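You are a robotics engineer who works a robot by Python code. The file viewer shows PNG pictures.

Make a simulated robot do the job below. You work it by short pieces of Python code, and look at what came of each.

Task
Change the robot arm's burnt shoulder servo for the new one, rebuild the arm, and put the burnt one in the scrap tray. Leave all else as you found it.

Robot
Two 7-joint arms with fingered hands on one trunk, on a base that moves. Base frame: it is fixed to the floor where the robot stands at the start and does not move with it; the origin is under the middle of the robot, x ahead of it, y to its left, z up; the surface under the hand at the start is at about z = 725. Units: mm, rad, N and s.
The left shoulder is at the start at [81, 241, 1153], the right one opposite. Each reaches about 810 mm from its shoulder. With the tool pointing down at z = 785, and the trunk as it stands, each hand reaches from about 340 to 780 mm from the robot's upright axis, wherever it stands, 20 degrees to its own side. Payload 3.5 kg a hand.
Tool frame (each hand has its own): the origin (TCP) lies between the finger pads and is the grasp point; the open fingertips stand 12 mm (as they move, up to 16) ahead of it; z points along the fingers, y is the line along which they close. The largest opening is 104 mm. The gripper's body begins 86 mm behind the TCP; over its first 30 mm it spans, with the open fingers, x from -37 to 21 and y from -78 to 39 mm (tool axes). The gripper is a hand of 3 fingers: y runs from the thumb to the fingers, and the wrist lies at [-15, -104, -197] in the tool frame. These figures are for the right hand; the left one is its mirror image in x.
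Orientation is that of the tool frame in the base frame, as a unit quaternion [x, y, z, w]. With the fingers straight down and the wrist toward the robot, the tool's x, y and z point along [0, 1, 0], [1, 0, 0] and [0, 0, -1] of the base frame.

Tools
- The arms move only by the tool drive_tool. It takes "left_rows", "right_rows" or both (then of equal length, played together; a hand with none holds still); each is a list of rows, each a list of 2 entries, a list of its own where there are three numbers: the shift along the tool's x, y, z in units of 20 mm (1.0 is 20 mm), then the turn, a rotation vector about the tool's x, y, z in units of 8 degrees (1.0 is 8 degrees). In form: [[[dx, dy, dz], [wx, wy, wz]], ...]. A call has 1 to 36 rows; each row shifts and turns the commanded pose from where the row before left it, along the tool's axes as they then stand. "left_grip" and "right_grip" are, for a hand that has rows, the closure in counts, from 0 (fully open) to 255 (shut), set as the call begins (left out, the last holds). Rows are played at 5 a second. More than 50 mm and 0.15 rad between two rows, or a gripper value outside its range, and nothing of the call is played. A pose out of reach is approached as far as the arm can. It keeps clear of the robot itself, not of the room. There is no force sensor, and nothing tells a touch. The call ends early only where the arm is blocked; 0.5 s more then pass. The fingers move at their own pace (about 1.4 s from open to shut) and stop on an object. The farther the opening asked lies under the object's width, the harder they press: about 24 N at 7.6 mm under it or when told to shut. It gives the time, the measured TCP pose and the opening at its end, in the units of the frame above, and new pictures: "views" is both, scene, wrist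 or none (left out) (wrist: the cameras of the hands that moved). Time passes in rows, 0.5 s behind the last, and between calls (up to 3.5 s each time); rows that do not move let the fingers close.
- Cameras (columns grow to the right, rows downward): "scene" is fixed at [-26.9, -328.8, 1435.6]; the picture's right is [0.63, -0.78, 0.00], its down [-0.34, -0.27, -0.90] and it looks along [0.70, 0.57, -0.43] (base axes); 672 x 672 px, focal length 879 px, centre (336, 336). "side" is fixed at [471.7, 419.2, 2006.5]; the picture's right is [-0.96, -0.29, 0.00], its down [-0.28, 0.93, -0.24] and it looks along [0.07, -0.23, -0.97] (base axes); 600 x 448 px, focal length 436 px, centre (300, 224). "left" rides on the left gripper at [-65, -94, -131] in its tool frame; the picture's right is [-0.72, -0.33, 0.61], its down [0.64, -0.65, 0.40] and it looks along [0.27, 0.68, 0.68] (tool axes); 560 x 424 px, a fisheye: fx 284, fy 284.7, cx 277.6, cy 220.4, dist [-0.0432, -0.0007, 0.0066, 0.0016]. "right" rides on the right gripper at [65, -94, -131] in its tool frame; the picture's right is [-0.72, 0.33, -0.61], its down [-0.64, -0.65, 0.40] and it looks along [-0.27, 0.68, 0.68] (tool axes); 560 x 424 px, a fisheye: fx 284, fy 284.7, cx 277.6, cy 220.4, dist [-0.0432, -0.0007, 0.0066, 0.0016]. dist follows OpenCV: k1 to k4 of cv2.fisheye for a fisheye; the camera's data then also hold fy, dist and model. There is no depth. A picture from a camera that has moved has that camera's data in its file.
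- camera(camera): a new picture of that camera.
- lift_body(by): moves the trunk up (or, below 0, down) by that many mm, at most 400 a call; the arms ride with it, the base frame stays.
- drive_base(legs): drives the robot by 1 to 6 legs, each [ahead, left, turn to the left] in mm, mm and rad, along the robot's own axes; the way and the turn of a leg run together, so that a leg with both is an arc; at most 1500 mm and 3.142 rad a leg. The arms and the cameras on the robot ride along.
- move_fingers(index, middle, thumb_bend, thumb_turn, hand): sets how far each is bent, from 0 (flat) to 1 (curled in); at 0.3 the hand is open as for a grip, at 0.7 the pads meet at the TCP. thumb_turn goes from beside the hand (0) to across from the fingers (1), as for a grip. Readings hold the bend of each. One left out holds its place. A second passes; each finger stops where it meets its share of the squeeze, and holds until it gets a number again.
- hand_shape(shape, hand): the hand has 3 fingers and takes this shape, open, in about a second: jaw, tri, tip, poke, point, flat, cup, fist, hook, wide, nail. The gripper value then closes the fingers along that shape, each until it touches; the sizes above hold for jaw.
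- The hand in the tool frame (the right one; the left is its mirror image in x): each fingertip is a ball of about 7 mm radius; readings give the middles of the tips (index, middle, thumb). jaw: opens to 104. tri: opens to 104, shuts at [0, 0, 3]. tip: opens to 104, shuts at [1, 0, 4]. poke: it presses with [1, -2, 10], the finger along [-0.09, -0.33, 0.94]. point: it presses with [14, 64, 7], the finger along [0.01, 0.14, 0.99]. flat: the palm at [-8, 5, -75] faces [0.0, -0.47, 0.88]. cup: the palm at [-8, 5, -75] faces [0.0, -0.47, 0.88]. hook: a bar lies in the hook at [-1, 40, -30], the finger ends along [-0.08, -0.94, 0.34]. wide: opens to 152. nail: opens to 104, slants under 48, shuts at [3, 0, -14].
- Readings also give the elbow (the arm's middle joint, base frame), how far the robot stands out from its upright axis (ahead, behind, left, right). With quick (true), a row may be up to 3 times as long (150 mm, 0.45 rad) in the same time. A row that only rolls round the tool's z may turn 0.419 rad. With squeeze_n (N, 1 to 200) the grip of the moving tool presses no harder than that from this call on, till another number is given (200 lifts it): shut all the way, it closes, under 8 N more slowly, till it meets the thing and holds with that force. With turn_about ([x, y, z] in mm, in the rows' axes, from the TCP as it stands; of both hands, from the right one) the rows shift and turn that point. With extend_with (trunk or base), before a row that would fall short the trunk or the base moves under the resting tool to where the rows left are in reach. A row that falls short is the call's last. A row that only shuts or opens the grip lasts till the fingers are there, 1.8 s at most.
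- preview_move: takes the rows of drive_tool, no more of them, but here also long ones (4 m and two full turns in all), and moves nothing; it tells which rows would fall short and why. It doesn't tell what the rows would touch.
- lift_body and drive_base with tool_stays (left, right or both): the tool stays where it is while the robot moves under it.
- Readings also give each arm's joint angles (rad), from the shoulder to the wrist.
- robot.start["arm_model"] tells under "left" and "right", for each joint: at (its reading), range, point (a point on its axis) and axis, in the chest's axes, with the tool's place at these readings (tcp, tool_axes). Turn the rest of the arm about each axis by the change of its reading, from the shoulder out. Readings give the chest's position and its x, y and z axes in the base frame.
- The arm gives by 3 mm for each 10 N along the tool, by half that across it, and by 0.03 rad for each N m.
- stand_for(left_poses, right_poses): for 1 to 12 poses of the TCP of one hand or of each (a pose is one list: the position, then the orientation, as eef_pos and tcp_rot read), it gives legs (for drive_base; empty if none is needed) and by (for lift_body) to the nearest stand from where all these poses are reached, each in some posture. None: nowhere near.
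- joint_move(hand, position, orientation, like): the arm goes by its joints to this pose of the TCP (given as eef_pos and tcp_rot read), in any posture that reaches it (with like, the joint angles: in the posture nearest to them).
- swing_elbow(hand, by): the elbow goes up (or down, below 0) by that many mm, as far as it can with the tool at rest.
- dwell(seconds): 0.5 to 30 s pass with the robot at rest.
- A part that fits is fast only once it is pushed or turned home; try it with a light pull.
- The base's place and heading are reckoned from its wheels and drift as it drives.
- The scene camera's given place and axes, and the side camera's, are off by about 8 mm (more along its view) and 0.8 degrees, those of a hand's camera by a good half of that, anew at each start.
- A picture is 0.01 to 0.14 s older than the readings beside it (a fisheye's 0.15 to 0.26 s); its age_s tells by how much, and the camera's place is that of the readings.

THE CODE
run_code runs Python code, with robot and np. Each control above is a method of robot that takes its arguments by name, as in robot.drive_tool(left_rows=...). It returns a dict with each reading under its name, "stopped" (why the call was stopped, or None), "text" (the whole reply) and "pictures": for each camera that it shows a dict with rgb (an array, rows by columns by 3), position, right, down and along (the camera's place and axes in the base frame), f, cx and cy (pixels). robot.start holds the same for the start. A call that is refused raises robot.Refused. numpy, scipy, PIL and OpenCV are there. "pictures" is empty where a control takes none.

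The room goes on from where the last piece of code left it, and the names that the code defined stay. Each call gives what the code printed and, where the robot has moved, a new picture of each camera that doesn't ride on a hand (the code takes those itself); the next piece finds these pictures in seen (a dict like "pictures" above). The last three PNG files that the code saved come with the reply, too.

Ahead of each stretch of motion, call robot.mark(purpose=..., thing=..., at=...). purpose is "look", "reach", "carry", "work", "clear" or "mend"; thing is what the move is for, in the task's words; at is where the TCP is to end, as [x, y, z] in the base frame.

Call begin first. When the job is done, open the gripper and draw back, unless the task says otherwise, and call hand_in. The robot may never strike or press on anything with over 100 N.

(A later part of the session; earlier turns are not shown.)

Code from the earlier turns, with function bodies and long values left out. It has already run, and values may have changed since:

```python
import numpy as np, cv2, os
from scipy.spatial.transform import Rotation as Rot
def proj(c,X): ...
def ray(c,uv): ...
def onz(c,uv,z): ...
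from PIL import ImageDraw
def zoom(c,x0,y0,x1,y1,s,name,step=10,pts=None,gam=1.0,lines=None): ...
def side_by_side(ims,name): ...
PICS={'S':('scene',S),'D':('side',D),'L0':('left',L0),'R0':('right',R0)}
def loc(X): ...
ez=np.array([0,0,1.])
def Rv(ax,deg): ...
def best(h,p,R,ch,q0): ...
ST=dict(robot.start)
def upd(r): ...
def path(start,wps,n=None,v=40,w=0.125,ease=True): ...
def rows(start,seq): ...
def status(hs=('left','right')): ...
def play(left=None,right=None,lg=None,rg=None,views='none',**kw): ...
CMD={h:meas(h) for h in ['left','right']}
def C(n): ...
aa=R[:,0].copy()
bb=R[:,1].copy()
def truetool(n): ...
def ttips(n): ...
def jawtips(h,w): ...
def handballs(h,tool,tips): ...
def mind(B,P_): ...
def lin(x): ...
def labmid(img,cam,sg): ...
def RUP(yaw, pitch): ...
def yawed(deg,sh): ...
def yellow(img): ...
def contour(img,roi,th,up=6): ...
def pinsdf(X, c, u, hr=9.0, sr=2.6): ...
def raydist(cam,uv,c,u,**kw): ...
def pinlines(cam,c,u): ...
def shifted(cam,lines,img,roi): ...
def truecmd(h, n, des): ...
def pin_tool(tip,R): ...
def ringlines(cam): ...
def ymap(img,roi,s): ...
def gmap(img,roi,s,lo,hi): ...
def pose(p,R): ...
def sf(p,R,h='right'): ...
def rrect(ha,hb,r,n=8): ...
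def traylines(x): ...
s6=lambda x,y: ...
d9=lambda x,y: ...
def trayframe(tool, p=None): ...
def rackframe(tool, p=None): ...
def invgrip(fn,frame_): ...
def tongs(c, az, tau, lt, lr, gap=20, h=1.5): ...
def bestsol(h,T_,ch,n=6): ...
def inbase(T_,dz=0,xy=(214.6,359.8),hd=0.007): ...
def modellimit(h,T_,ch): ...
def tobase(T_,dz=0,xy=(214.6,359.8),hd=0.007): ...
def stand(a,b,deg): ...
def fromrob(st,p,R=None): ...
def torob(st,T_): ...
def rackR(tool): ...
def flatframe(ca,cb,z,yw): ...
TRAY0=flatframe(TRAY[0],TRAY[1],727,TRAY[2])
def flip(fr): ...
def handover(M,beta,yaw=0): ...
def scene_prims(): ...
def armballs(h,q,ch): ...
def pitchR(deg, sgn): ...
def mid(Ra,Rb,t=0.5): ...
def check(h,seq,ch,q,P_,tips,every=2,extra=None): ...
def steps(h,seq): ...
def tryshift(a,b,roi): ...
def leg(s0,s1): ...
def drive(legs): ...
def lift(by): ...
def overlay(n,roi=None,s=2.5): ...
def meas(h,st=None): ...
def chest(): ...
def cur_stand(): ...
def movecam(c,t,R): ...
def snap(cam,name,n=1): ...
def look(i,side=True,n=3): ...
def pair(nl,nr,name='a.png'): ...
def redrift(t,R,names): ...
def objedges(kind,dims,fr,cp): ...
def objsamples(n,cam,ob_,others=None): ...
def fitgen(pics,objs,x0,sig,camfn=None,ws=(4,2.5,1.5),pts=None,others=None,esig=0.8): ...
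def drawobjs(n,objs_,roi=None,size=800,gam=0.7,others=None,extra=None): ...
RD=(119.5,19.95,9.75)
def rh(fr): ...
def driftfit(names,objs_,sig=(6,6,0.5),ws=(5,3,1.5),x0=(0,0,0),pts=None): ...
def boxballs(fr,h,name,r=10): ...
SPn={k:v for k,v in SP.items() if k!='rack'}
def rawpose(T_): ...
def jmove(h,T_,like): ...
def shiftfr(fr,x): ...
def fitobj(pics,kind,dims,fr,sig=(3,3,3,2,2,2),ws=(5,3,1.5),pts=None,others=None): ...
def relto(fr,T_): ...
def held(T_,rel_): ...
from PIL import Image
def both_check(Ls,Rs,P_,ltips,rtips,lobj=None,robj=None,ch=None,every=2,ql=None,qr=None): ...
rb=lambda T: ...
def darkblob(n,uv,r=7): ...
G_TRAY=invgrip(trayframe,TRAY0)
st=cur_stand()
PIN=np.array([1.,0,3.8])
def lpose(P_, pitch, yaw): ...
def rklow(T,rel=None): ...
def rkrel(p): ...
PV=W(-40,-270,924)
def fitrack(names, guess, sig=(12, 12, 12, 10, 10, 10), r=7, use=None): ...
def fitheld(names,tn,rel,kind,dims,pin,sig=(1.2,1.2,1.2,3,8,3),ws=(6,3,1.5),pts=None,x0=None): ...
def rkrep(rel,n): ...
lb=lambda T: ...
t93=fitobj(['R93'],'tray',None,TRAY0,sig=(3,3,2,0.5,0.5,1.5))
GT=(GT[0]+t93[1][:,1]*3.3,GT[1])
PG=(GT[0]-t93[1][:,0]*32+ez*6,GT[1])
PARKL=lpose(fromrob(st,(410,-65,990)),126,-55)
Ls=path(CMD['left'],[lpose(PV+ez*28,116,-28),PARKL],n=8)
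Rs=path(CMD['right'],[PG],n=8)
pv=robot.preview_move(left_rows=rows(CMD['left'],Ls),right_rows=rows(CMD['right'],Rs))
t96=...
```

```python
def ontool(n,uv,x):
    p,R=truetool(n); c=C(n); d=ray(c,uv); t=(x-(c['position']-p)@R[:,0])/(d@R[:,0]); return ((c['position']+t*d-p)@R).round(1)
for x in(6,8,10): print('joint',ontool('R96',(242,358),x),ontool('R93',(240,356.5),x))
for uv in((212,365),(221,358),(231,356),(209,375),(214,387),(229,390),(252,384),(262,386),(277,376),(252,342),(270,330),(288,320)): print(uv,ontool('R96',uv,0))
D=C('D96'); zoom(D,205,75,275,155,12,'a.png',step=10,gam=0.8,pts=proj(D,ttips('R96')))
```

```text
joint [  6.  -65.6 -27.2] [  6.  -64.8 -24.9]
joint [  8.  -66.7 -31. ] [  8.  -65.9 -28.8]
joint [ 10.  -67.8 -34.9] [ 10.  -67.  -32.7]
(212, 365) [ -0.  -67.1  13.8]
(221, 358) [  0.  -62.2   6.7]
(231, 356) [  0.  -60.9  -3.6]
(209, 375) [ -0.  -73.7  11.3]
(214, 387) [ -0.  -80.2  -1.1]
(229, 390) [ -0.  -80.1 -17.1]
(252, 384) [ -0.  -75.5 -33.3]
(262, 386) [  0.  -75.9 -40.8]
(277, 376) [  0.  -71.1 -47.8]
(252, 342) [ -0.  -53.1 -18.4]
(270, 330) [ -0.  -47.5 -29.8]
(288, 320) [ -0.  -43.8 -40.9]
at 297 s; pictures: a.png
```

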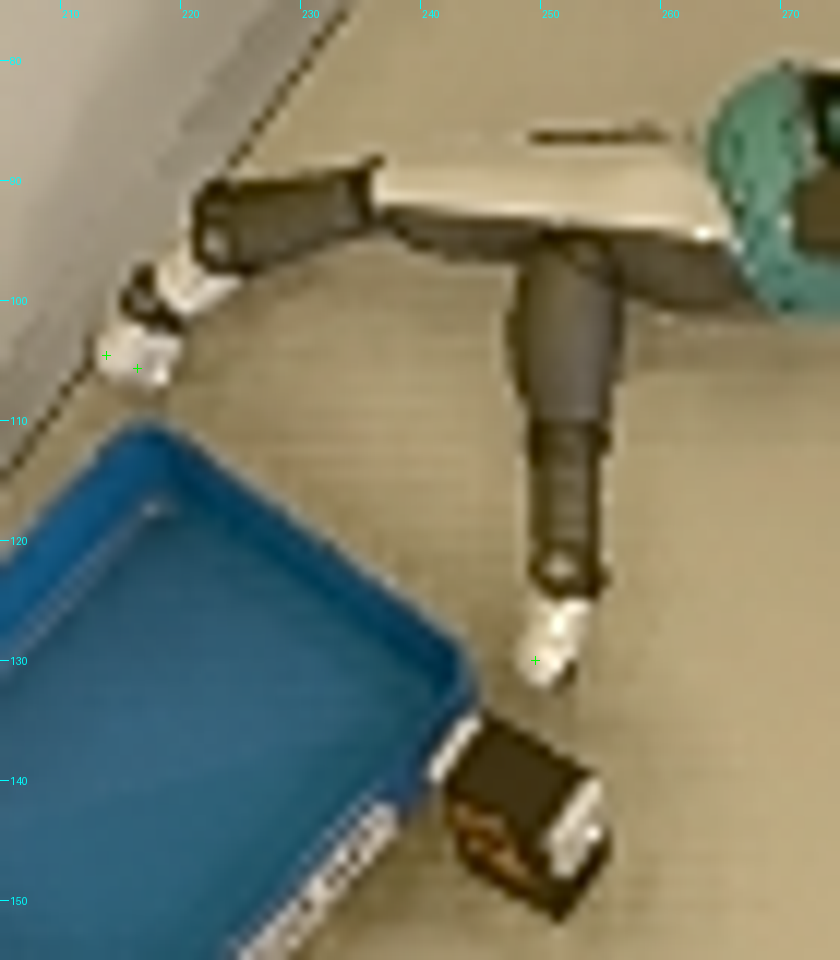

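```python
GT=(CMD['right'][0]+t96[1]@np.array([32.4,1.2,-6.3]),CMD['right'][1])
r=play(right=path(CMD['right'],[(CMD['right'][0]+t96[1]@np.array([14,1.2,-5]),GT[1]),GT],n=6))
look(97)
t97=fitobj(['R97'],'tray',None,t96,sig=(3,3,2,0.5,0.5,1.5)); print(((ttips('R97')-t97[0])@t97[1]).round(1))
side_by_side([drawobjs('R97',[('tray',None,t97)],roi=(110,160,370,424),size=900),zoom(C('D97'),195,85,275,165,9,None,step=10,gam=0.8)],'a.png')
```

```text
t 298.8 stopped None
right loc [ 364.51 -162.16  746.9 ] err(loc) [-0.05  0.11  1.84] rot err deg [-0.05 -0.01 -0.07] w 129.1 tips [[5.8, 71.1, -5.0], [-11.7, 70.5, -4.2], [0.2, -72.3, -5.9]] q [0.988, 0.368, -0.796, 0.7, 1.676, -0.079, 0.387] el [  24. -485.  926.]
fit [4.34 2.33 2.3  0.98 0.59 0.91] sd [0.22 0.32 0.25 0.2  0.17 0.26] n 94 med 0.27
[[-61.8  70.   27.2]
 [-69.1  69.3  11.3]
 [-60.8 -73.4  20.9]]
at 299 s; pictures: scene, side, a.png
```

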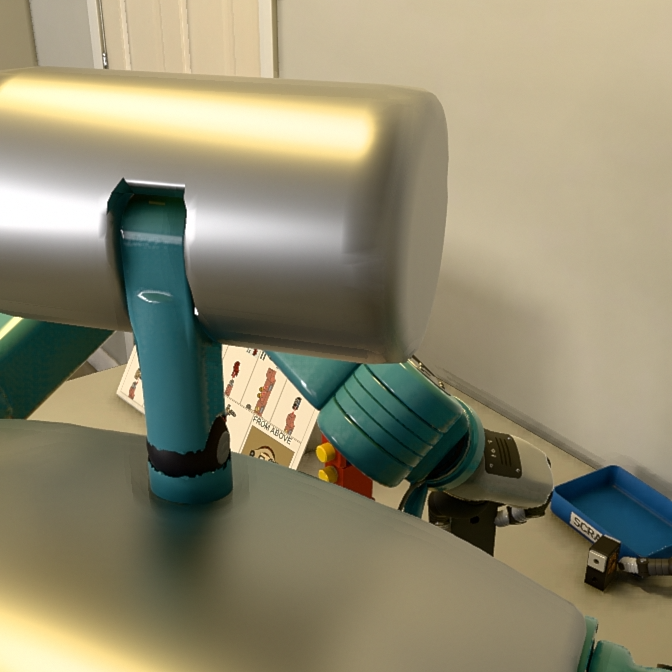

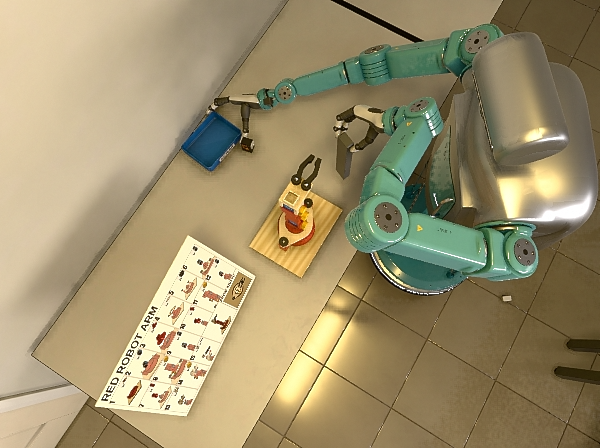

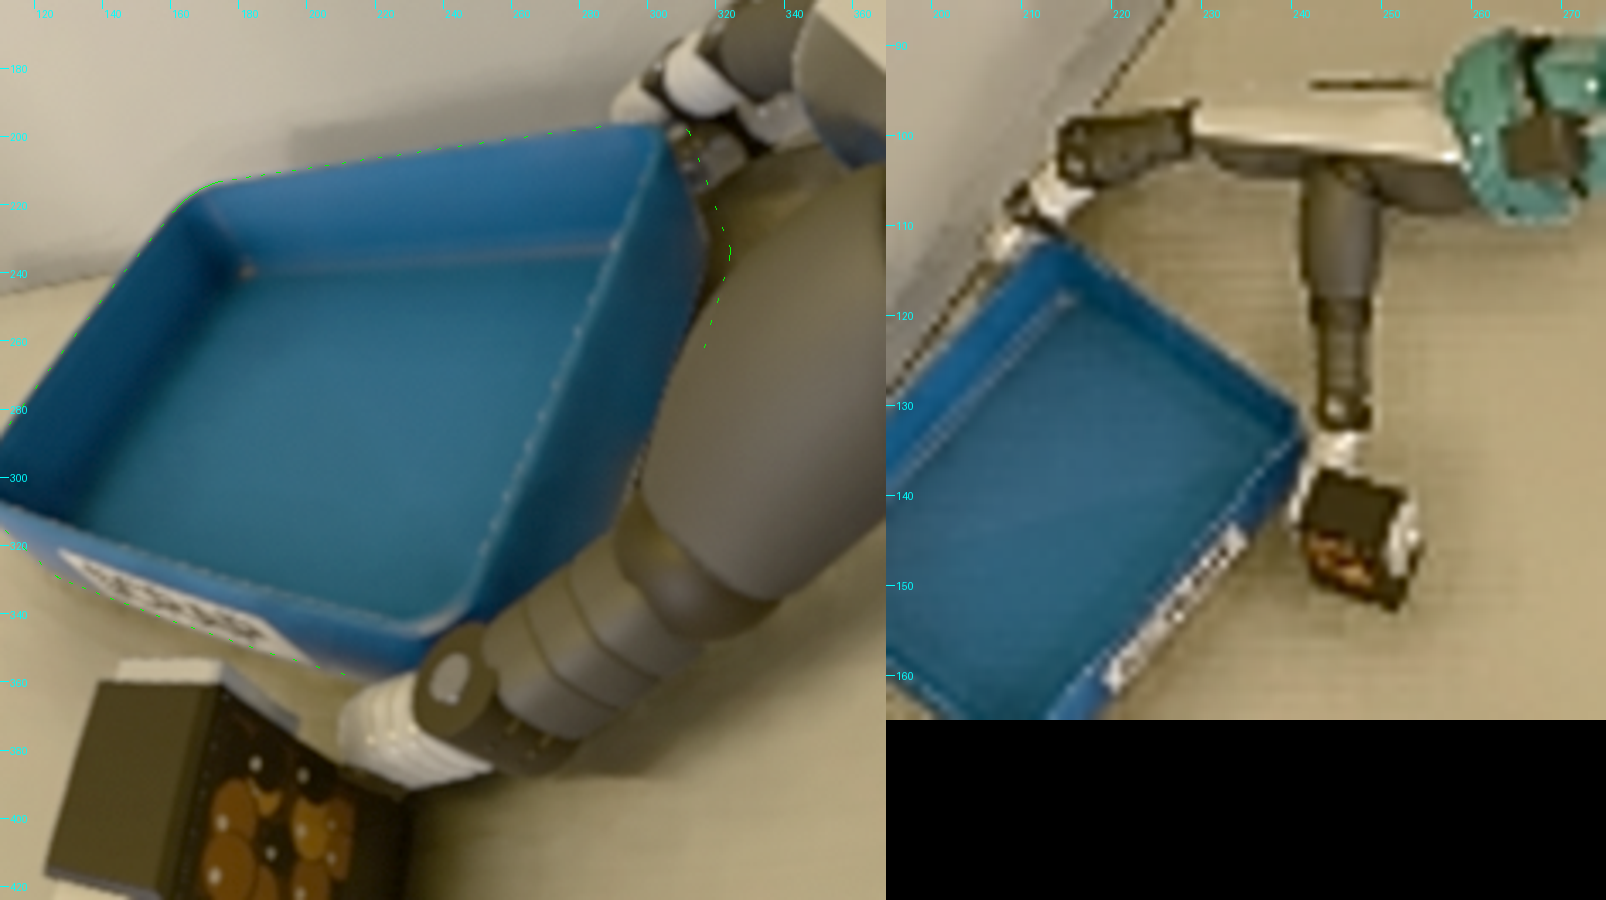

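```python
g=(t97[0]+t97[1][:,0]*6,t97[1])
t97=fitobj(['R97'],'tray',None,g,sig=(5,5,1.5,0.3,0.3,3),ws=(6,4,2,1.5)); print(((ttips('R97')-t97[0])@t97[1]).round(1),loc(t97[0]))
Dd=fitobj(['D97'],'tray',None,t97,sig=(5,5,0.3,0.2,0.2,3),ws=(3,2,1.5)); D0=fitobj(['D96'],'tray',None,t96,sig=(5,5,0.3,0.2,0.2,3),ws=(3,2,1.5)); print('side cam shift',(Dd[0]-D0[0])@t96[1],np.degrees(Rot.from_matrix(Dd[1]@D0[1].T).as_rotvec()))
side_by_side([drawobjs('R97',[('tray',None,t97)],roi=(110,160,370,424),size=900),zoom(C('R97'),270,160,370,260,7,None,step=10,gam=0.6)],'a.png')
```

```text
fit [ 1.41 -1.21 -1.53 -0.32 -0.26  0.38] sd [0.23 0.26 0.23 0.16 0.16 0.24] n 97 med 0.18
[[-67.3  68.1  28. ]
 [-74.5  67.4  12.1]
 [-65.3 -75.3  22.4]] [372.77 -99.46 727.14]
fit [-2.55 -1.24 -0.03 -0.01  0.02 -1.72] sd [0.38 0.36 0.3  0.2  0.2  0.43] n 117 med 0.16
fit [-1.13 -3.53 -0.04  0.04  0.03 -1.32] sd [0.35 0.34 0.3  0.2  0.2  0.39] n 137 med 0.17
side cam shift [9.84 3.85 0.88] [0.67 0.14 0.89]
at 299 s; pictures: a.png
```

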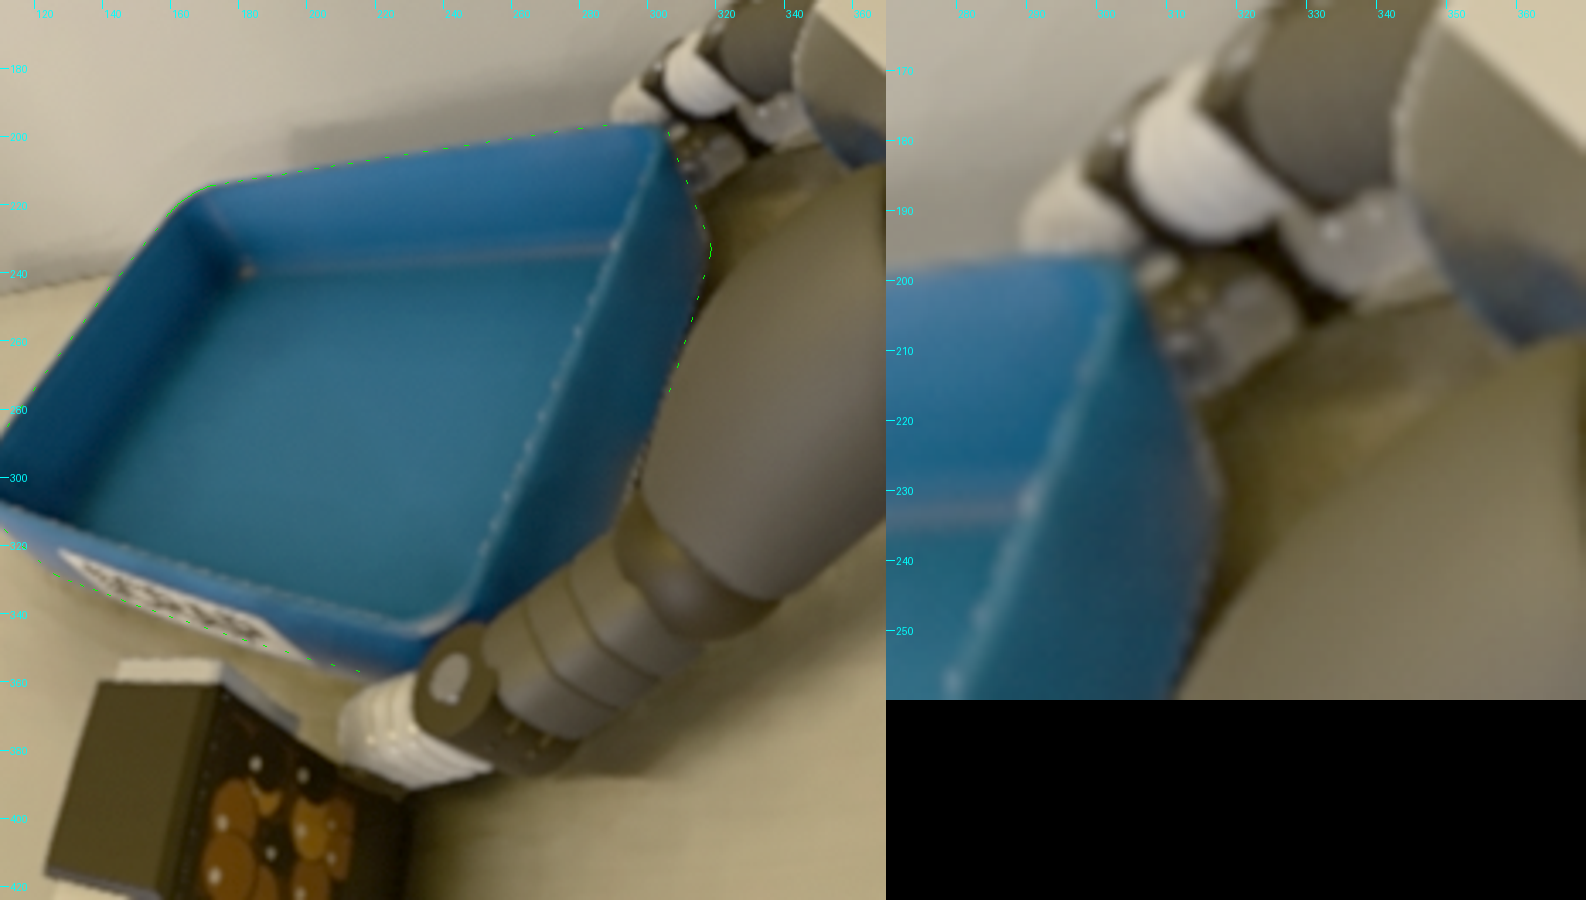

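```python
r=upd(robot.move_fingers(index=0.17,middle=0.17,thumb_bend=0.25,hand='right')); print(r['t'],r['stopped'],ST['right_bend']); status(['right'])
look(98)
t98=fitobj(['R98'],'tray',None,t97,sig=(5,5,1,0.3,0.3,3),ws=(6,4,2,1.5)); print(((ttips('R98')-t98[0])@t98[1]).round(1),loc(t98[0]))
side_by_side([drawobjs('R98',[('tray',None,t98)],roi=(110,160,370,424),size=900),zoom(C('D98'),195,85,275,165,9,None,step=10,gam=0.8)],'a.png')
```

```text
300.0 None [0.17, 0.18, 0.1, 1.0]
right loc [ 365.16 -161.88  747.4 ] err(loc) [0.6  0.39 2.34] rot err deg [ 0.25  0.27 -0.13] w 123.1 tips [[6.8, 77.9, -8.9], [-10.5, 80.0, -0.4], [-16.1, -57.0, -0.4]] q [0.991, 0.363, -0.789, 0.693, 1.682, -0.087, 0.38] el [  22. -482.  928.]
fit [ 7.02 -0.35  1.12 -0.9  -0.86 -0.27] sd [0.39 0.36 0.29 0.19 0.18 0.4 ] n 85 med 0.41
[[-70.7  69.5  27.3]
 [-70.8  71.3   8. ]
 [-68.2 -65.8   5.2]] [379.79 -99.81 728.26]
at 300 s; pictures: scene, side, a.png
```

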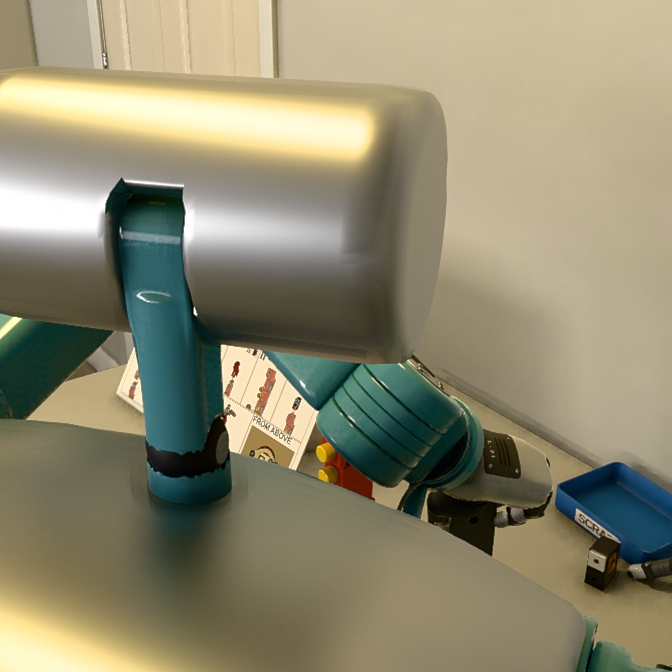

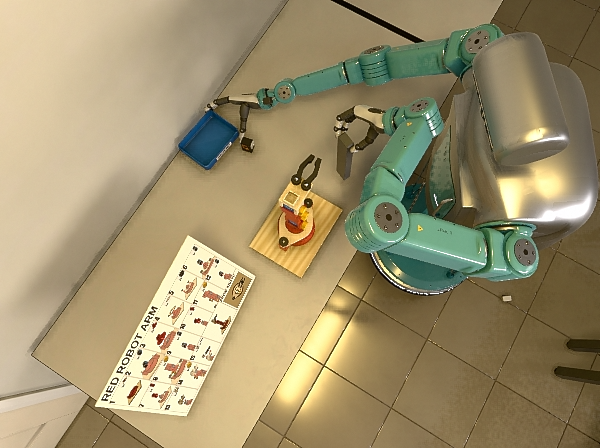

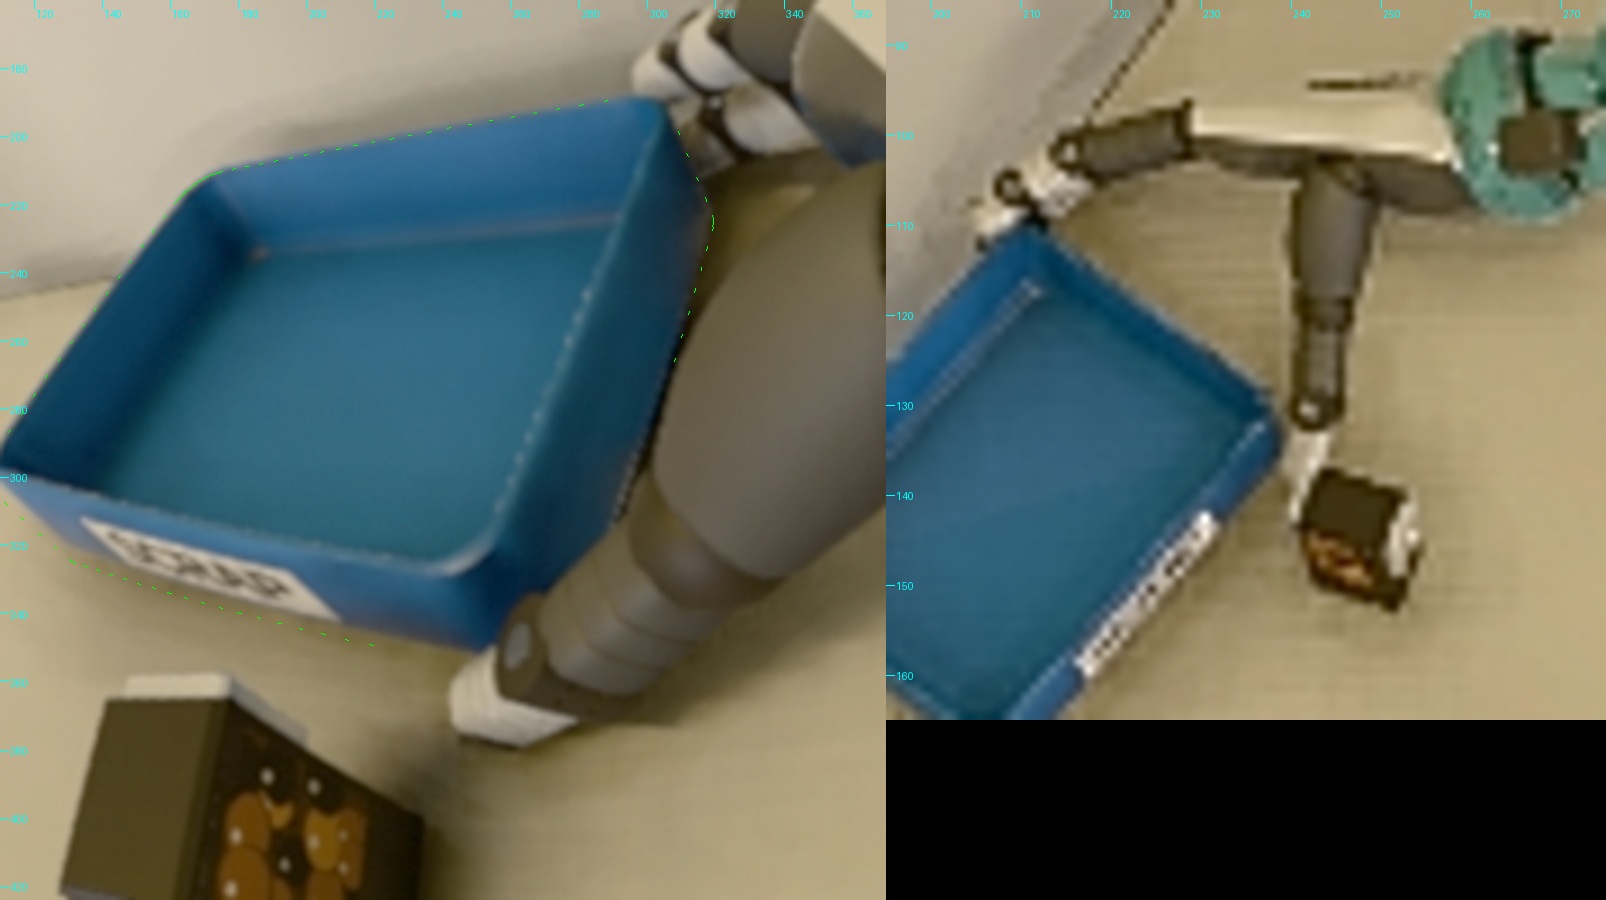

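```python
g=(t98[0]+t98[1][:,1]*5-ez*1.2,t96[1])
t98=fitobj(['R98'],'tray',None,g,sig=(5,5,0.7,0.2,0.2,3),ws=(7,4,2,1.5)); print(((ttips('R98')-t98[0])@t98[1]).round(1),loc(t98[0]),np.degrees(Rot.from_matrix(t98[1]@TRAY0[1].T).as_rotvec()).round(1))
snap('scene','S98',3)
side_by_side([drawobjs('R98',[('tray',None,t98)],roi=(110,160,370,424),size=800),zoom(PICS['S98'][1],550,450,672,600,5.5,None,step=10,gam=0.7)],'a.png')
print(r['text'])
```

```text
fit [-0.83  2.47 -0.42  0.01 -0.04  0.64] sd [0.21 0.27 0.21 0.13 0.13 0.23] n 98 med 0.11
[[-72.6  65.8  29.8]
 [-72.7  67.7  10.5]
 [-71.  -69.3   6.4]] [383.94 -97.78 726.68] [ 0.2 -0.   1.9]
t: 300.0
left_eef_pos: [495.1, -67.0, 993.2]
left_tcp_rot: [0.862, 0.401, 0.28, -0.131]
left_gripper_width: 32.8
left_shape: jaw
left_bend: [0.58, 0.57, 0.56, 1.0]
left_fingertips: [[-6.1, 22.7, 3.7], [10.8, 23.0, 4.3], [-1.2, -27.0, 2.7]]
left_joint angles: [2.142, -0.019, -1.63, 2.138, 1.016, -1.593, 1.033]
left_elbow: [398.1, 191.3, 1221.2]
right_eef_pos: [883.8, -124.9, 747.4]
right_tcp_rot: [0.705, 0.473, 0.436, -0.3]
right_gripper_width: 123.1
right_shape: fingers
right_bend: [0.17, 0.18, 0.1, 1.0]
right_fingertips: [[6.8, 77.9, -8.9], [-10.5, 80.0, -0.4], [-16.1, -57.0, -0.4]]
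right_joint angles: [0.991, 0.363, -0.789, 0.693, 1.682, -0.087, 0.38]
right_elbow: [474.1, -342.2, 927.9]
trunk travel left (down, up): [-214.0, 540.0]
robot x, y, heading: [85.7, -107.8, 0.259]
stands out: [836.0, 240.0, 294.0, 399.0]
chest position: [158.7, -87.7, 1120.0]
chest axes: [[0.9452, 0.2535, -0.2057], [-0.2591, 0.9659, -0.0002], [0.1986, 0.0534, 0.9786]]
at 300 s; pictures: a.png
```

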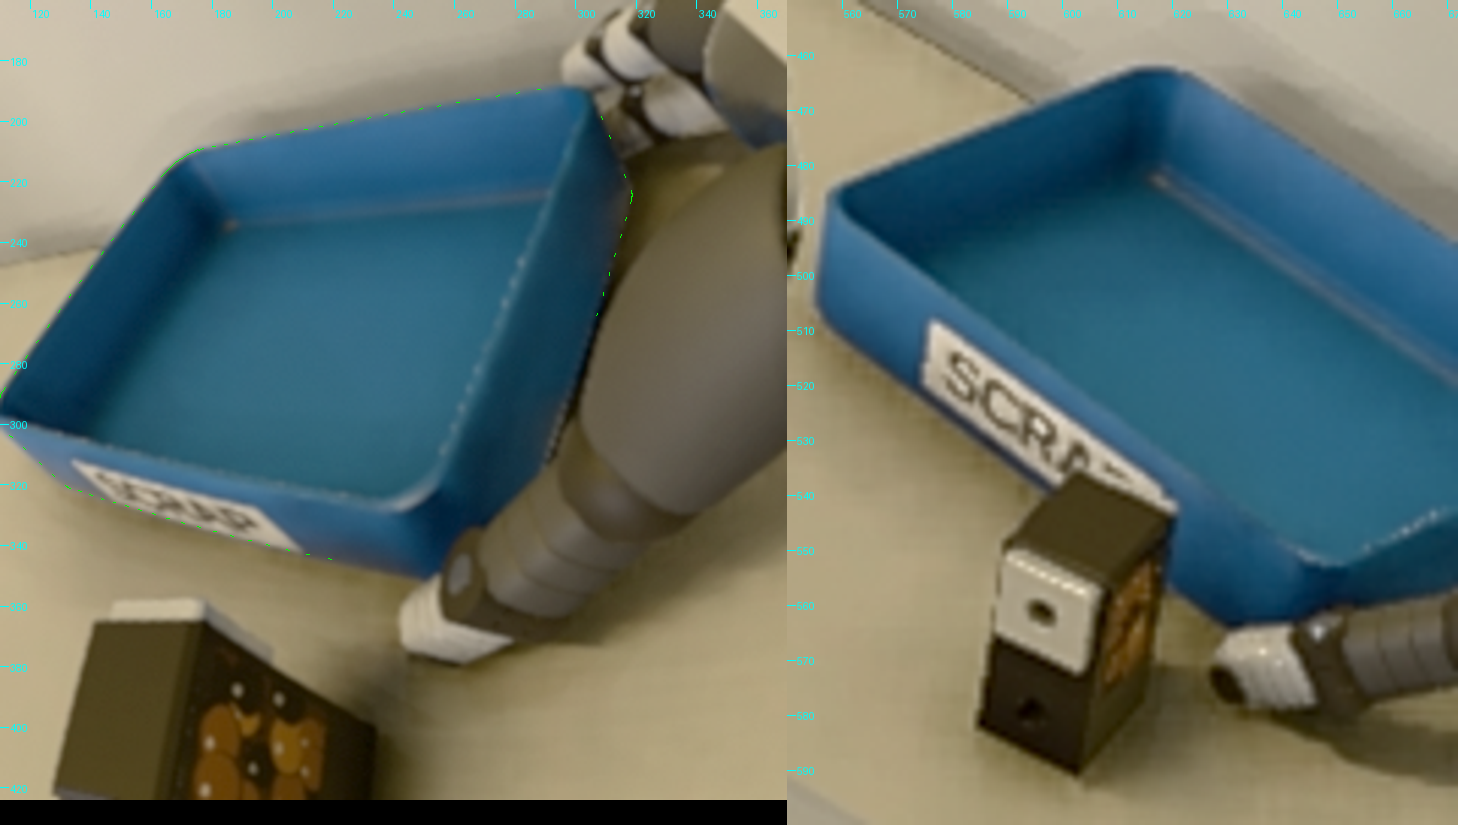

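```python
r=upd(robot.move_fingers(thumb_bend=0.3,hand='right')); print(r['t'],r['stopped'],ST['right_bend']); status(['right'])
look(99)
t99=fitobj(['R99'],'tray',None,t98,sig=(5,5,1,1,1,3),ws=(6,4,2,1.5)); print(((ttips('R99')-t99[0])@t99[1]).round(1),loc(t99[0]))
side_by_side([drawobjs('R99',[('tray',None,t99)],roi=(110,160,370,424),size=900),zoom(C('D99'),195,85,275,165,9,None,step=10,gam=0.8)],'a.png')
```

```text
301.4 None [0.17, 0.17, 0.22, 1.0]
right loc [ 365.25 -161.86  747.5 ] err(loc) [0.7  0.42 2.44] rot err deg [ 0.17  0.22 -0.18] w 126.9 tips [[9.7, 78.8, -9.3], [-11.1, 81.7, -2.3], [-18.4, -59.9, -2.6]] q [0.99, 0.363, -0.789, 0.693, 1.682, -0.086, 0.379] el [  22. -482.  928.]
fit [-1.26  1.08  0.36  0.17  0.09  0.29] sd [0.23 0.27 0.26 0.18 0.18 0.25] n 99 med 0.09
[[-72.9  67.8  32.8]
 [-75.9  70.4  11. ]
 [-74.3 -71.2   5.2]] [382.68 -96.7  727.04]
at 301 s; pictures: scene, side, a.png
```

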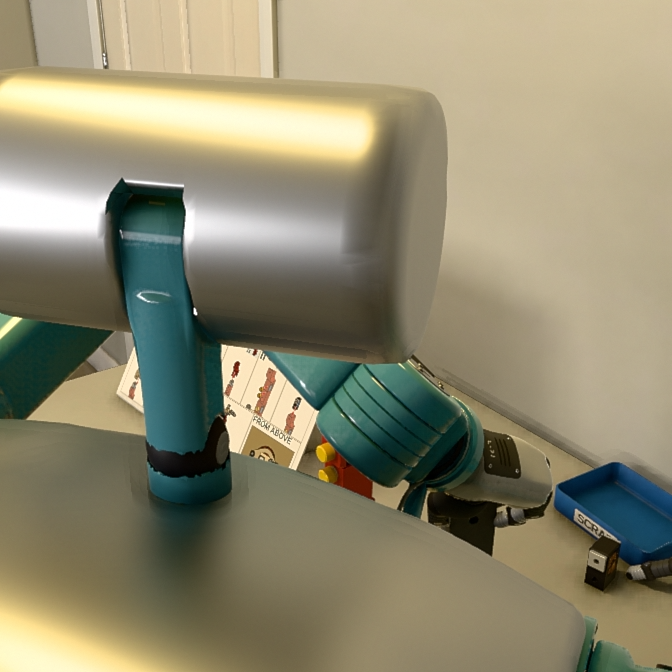

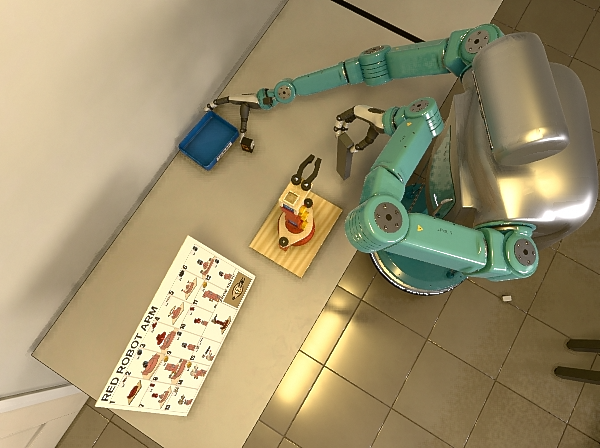

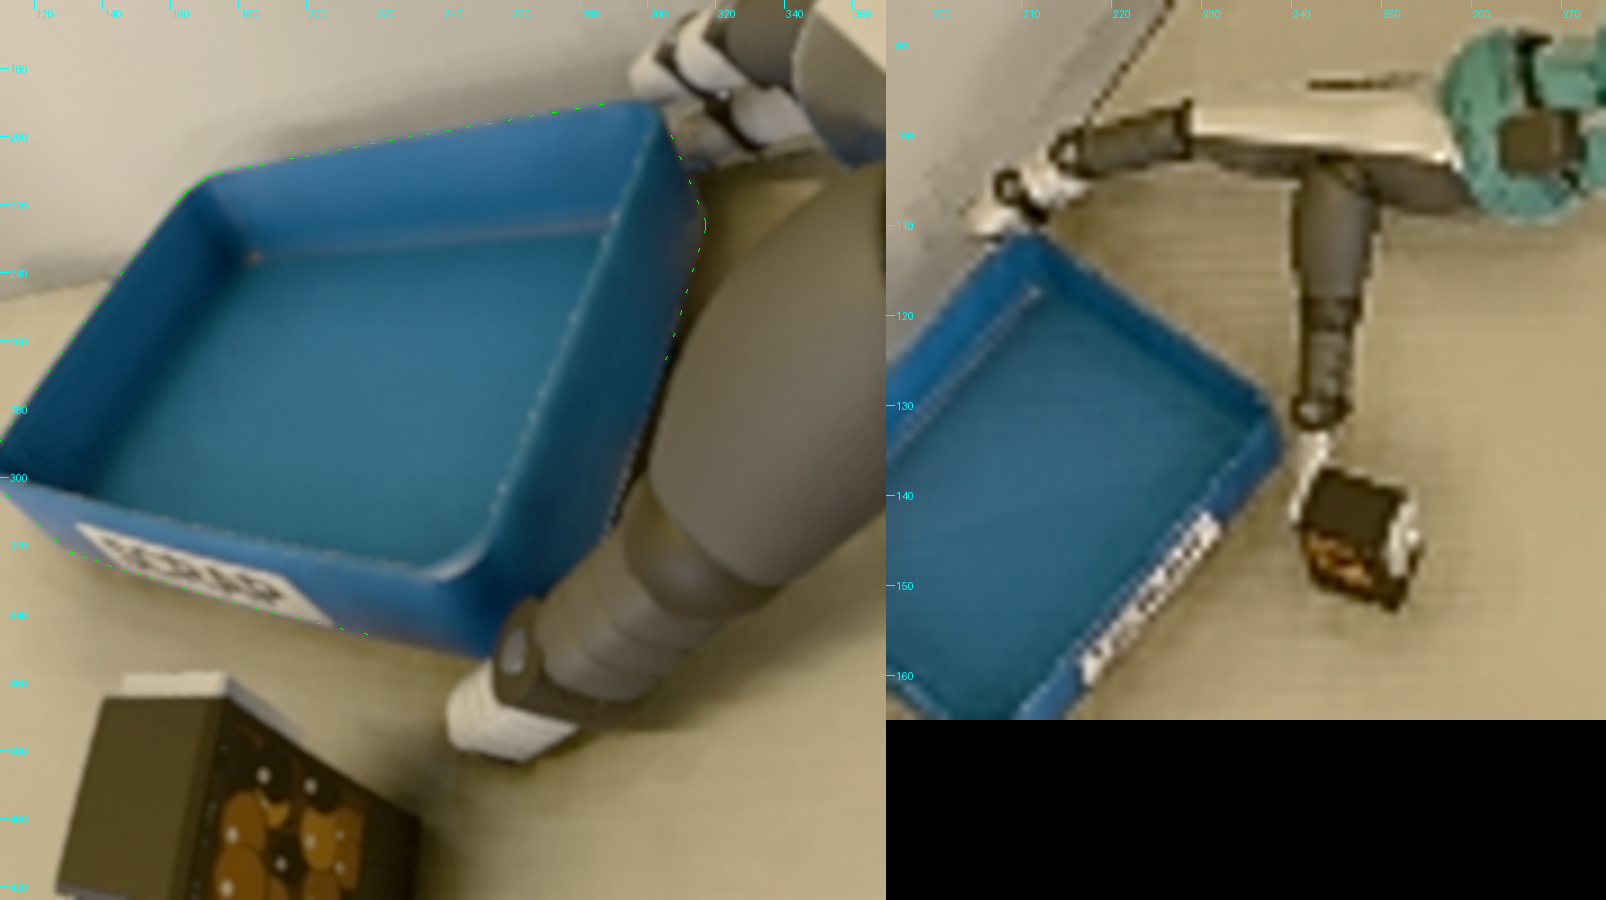

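```python
r=upd(robot.move_fingers(thumb_bend=0.3,thumb_turn=1.0,hand='right')); print(r['t'],r['stopped'],ST['right_bend']); status(['right'])
look(100)
t100=fitobj(['R100'],'tray',None,t99,sig=(5,5,1,1,1,3),ws=(6,4,2,1.5)); print(((ttips('R100')-t100[0])@t100[1]).round(1),loc(t100[0]))
side_by_side([drawobjs('R100',[('tray',None,t100)],roi=(110,160,370,424),size=900),zoom(C('D100'),195,85,275,165,9,None,step=10,gam=0.8)],'a.png')
```

```text
302.8 None [0.17, 0.17, 0.33, 0.99]
right loc [ 365.94 -162.09  744.6 ] err(loc) [ 1.38  0.19 -0.46] rot err deg [-0.02 -0.23 -0.18] w 115.9 tips [[7.4, 77.9, -8.4], [-11.1, 81.7, -2.3], [1.7, -52.2, 4.2]] q [0.984, 0.365, -0.785, 0.698, 1.681, -0.082, 0.372] el [  24. -483.  924.]
fit [-1.5   6.26  1.98 -1.78  3.13  1.52] sd [0.34 0.73 0.37 0.25 0.22 0.36] n 78 med 0.38
[[-81.7  64.8  27.3]
 [-84.1  69.4   8.1]
 [-65.  -63.9  10.3]] [381.17 -90.44 729.02]
at 303 s; pictures: scene, side, a.png
```

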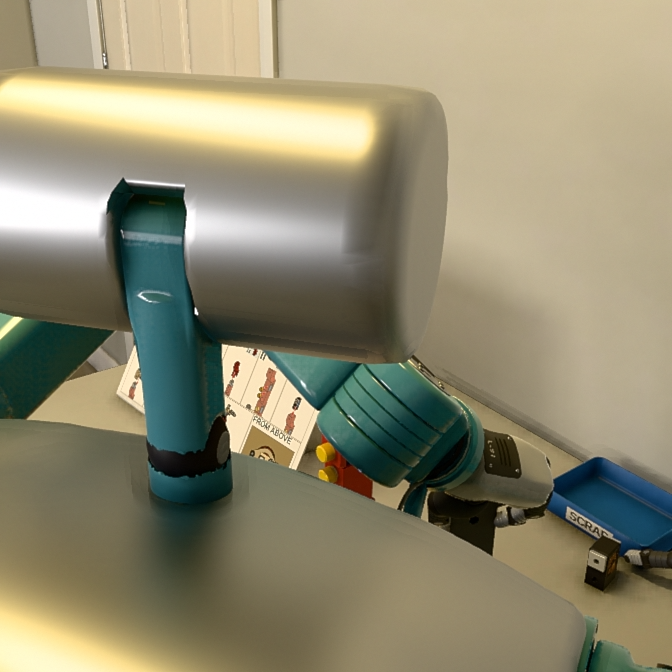

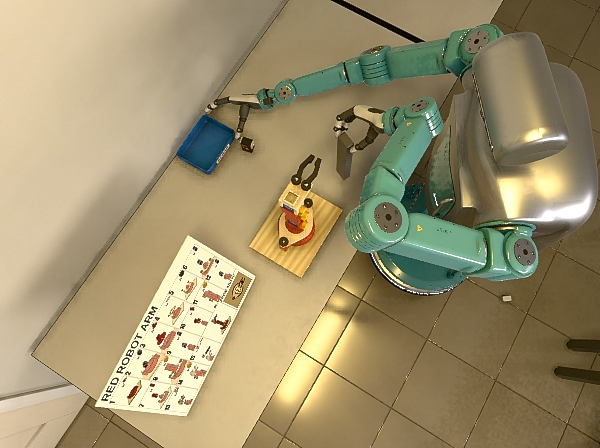

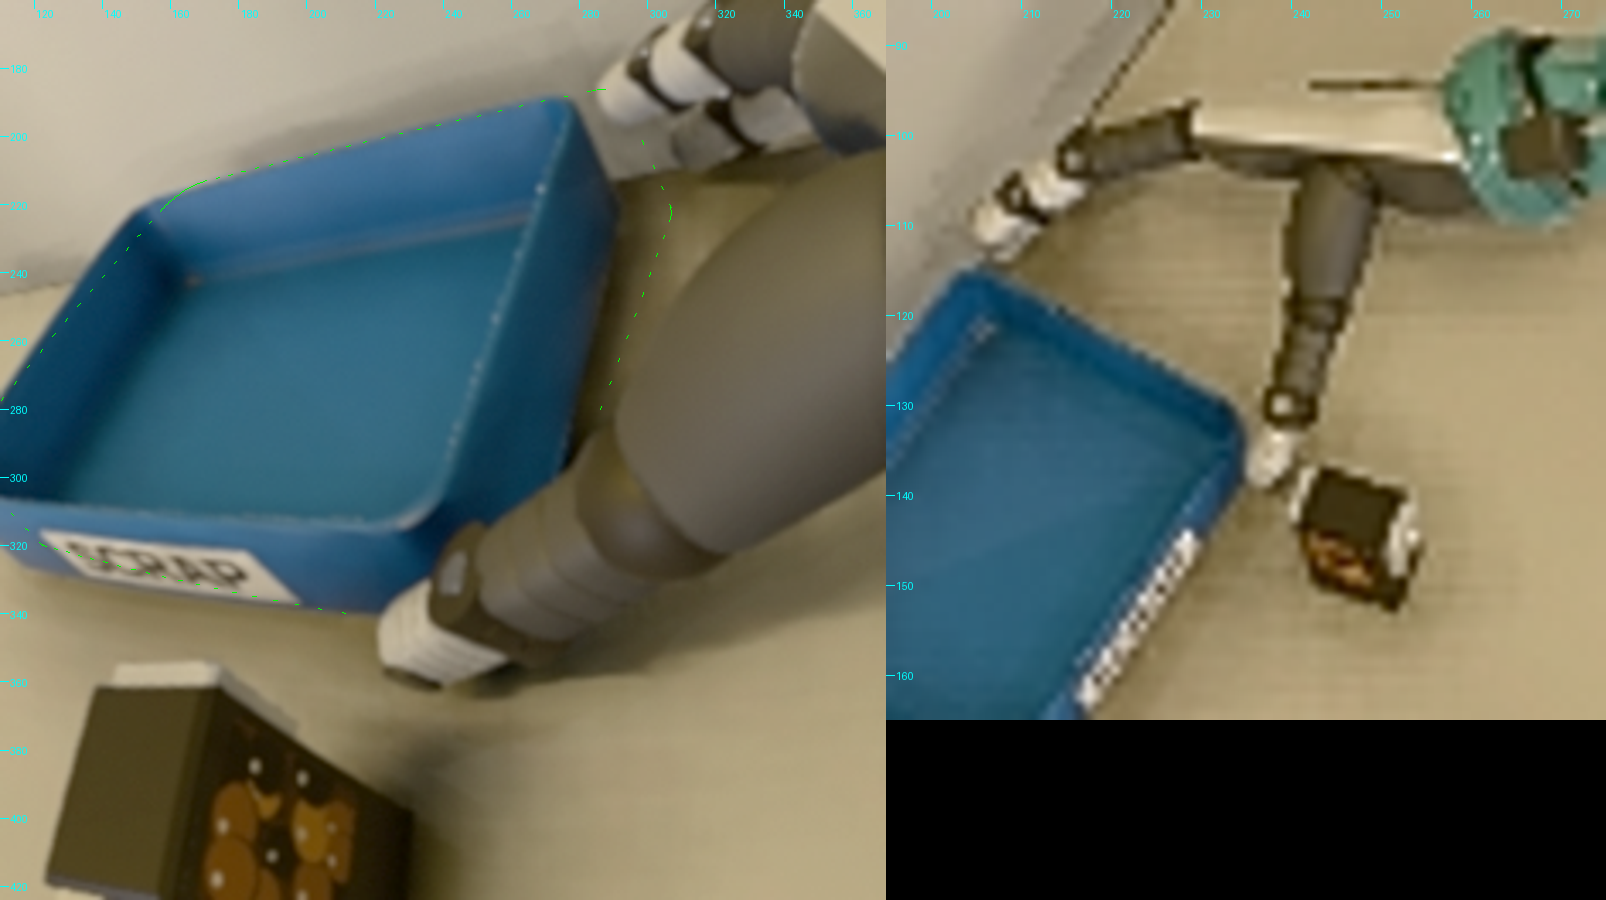

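```python
g=(t99[0]+bb*20+aa*0,Rv(ez,9)@t96[1])
t100=fitobj(['R100'],'tray',None,g,sig=(8,8,0.7,0.2,0.2,5),ws=(9,6,4,2,1.5)); print(((ttips('R100')-t100[0])@t100[1]).round(1),loc(t100[0]),np.degrees(Rot.from_matrix(t100[1]@TRAY0[1].T).as_rotvec()).round(1))
snap('scene','S100',3)
side_by_side([drawobjs('R100',[('tray',None,t100)],roi=(80,160,370,424),size=900),zoom(C('D100'),165,85,275,185,6.5,None,step=10,gam=0.8)],'a.png')
cam=C('R100')
for uv in((115,245),(130,242),(295,213),(310,210.5),(335,206)):
    X=onz(cam,uv,t100[0][2]); print('wall',loc(X).round(1),((X-t100[0])@t100[1]).round(1))
```

```text
fit [-0.66 -3.09 -0.93  0.06  0.13 -1.03] sd [0.23 0.24 0.19 0.13 0.13 0.25] n 115 med 0.16
[[ -97.4   56.8   29.6]
 [-100.8   60.1   10.3]
 [ -68.7  -70.4   18.6]] [382.02 -79.79 726.11] [0.3 0.1 9.2]
wall [448.5 126.4 726.1] [203.7  73.6  -0.6]
wall [448.8  84.5 726.1] [161.8  72.5  -0.4]
wall [ 446.2 -157.5  726.1] [-79.9  61.4   0.6]
wall [ 445.9 -171.5  726.1] [-93.8  60.7   0.6]
wall [ 446.  -193.6  726.1] [-116.    60.     0.7]
at 303 s; pictures: a.png
```

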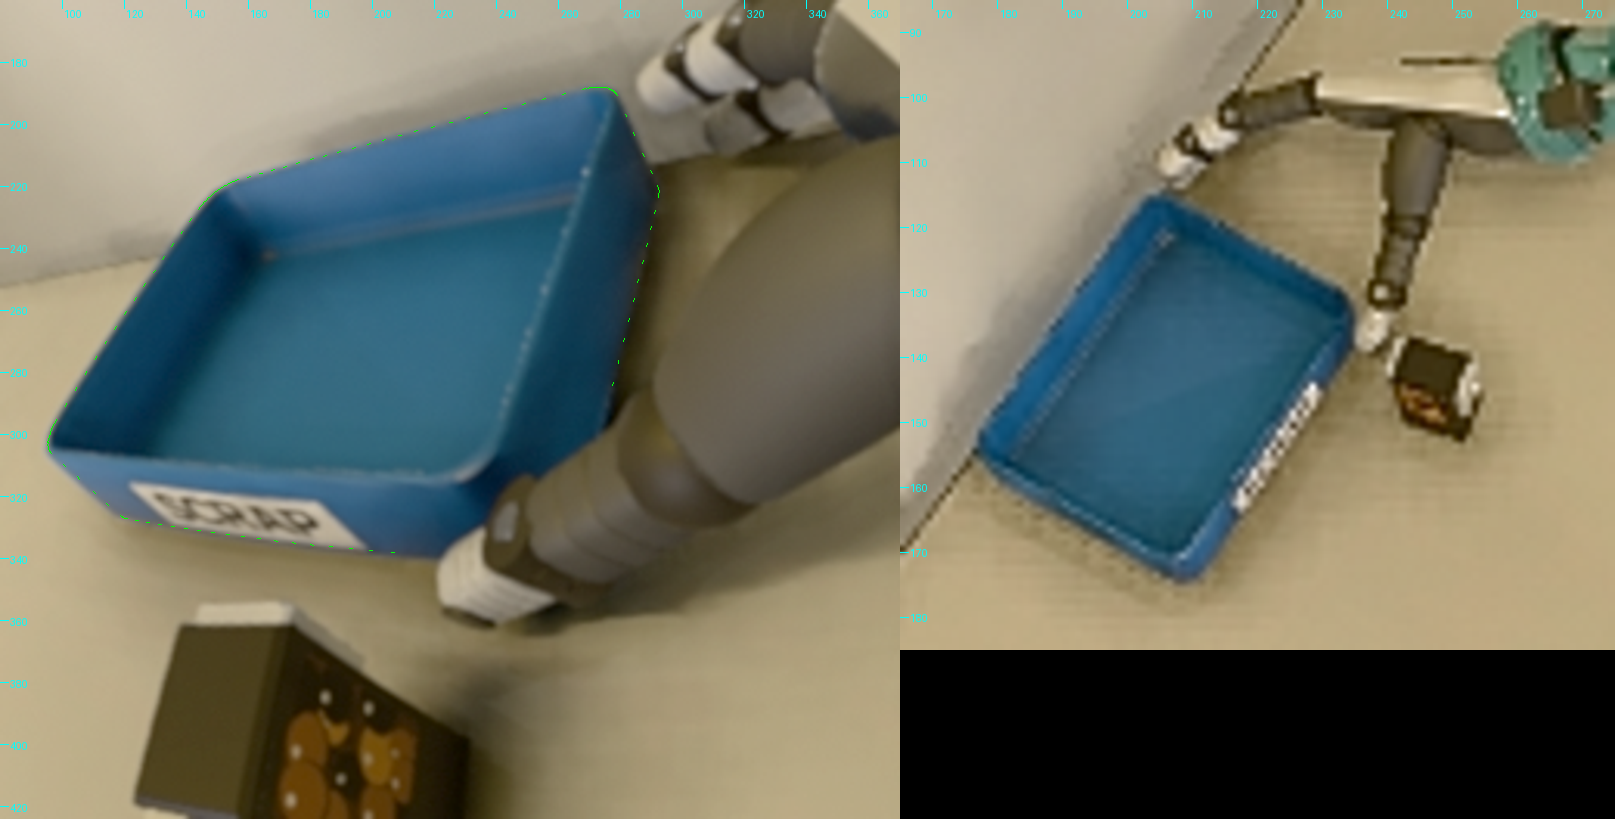

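```python
def ontool2(n,tn,uv,x):
    p,R=truetool(tn); c=C(n); d=ray(c,uv); t=(x-(c['position']-p)@R[:,0])/(d@R[:,0]); return ((c['position']+t*d-p)@R).round(1)
print('R100 joint',[ontool('R100',(243.5,327.5),x) for x in(8,10)],PICS['R100'][1]['tips'])
def toolgrid(n,tn,x,ys,zs):
    p,R=truetool(tn); c=C(n); L=[]
    for y in ys: L.append(list(proj(c,np.array([p+R@[x,y,z] for z in np.linspace(zs[0],zs[-1],12)]))))
    for z in zs: L.append(list(proj(c,np.array([p+R@[x,y,z] for y in np.linspace(ys[0],ys[-1],12)]))))
    return L
def rectify(n,tn,x,s=4,yr=(-100,100),zr=(-100,30)):
    import cv2
    p,R=truetool(tn); c=C(n); Y,Z=np.meshgrid(np.arange(yr[0],yr[1],1/s),np.arange(zr[1],zr[0],-1/s)); X=p+np.stack([np.full_like(Y,x),Y,Z],-1).reshape(-1,3)@R.T
    uv=(proj(c,X)-0.5).reshape(*Y.shape,2).astype(np.float32); im=cv2.remap(c['rgb'],uv[...,0],uv[...,1],cv2.INTER_CUBIC); im=Image.fromarray((255*(im/255.)**0.7).astype(np.uint8)); d=ImageDraw.Draw(im)
    for y in range(yr[0],yr[1],20): d.line([((y-yr[0])*s,0),((y-yr[0])*s,im.height)],fill=(0,160,255)); d.text(((y-yr[0])*s+2,2),str(y),fill=(0,255,255))
    for z in range(-100,zr[1],20): d.line([(0,(zr[1]-z)*s),(im.width,(zr[1]-z)*s)],fill=(0,160,255)); d.text((2,(zr[1]-z)*s),str(z),fill=(0,255,255))
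    for t in PICS[tn][1]['tips']: u,v=(t[1]-yr[0])*s,(zr[1]-t[2])*s; d.ellipse([u-7*s,v-7*s,u+7*s,v+7*s],outline=(0,255,0))
    return im
def grid2(ims,name):
    w,h=max(i.width for i in ims),max(i.height for i in ims); o=Image.new('RGB',(2*w,h*((len(ims)+1)//2)))
    for k,i in enumerate(ims): o.paste(i,((k%2)*w,(k//2)*h))
    o.save(name)
grid2([rectify('D93','R93',3),rectify('D96','R96',3),rectify('D100','R100',3),rectify('L92','R92',3)],'a.png')
```

```text
R100 joint [array([  8. , -49.6, -19.8]), array([ 10. , -51.4, -24. ])] [[7.4, 77.9, -8.4], [-11.1, 81.7, -2.3], [1.7, -52.2, 4.2]]
at 303 s; pictures: a.png
```

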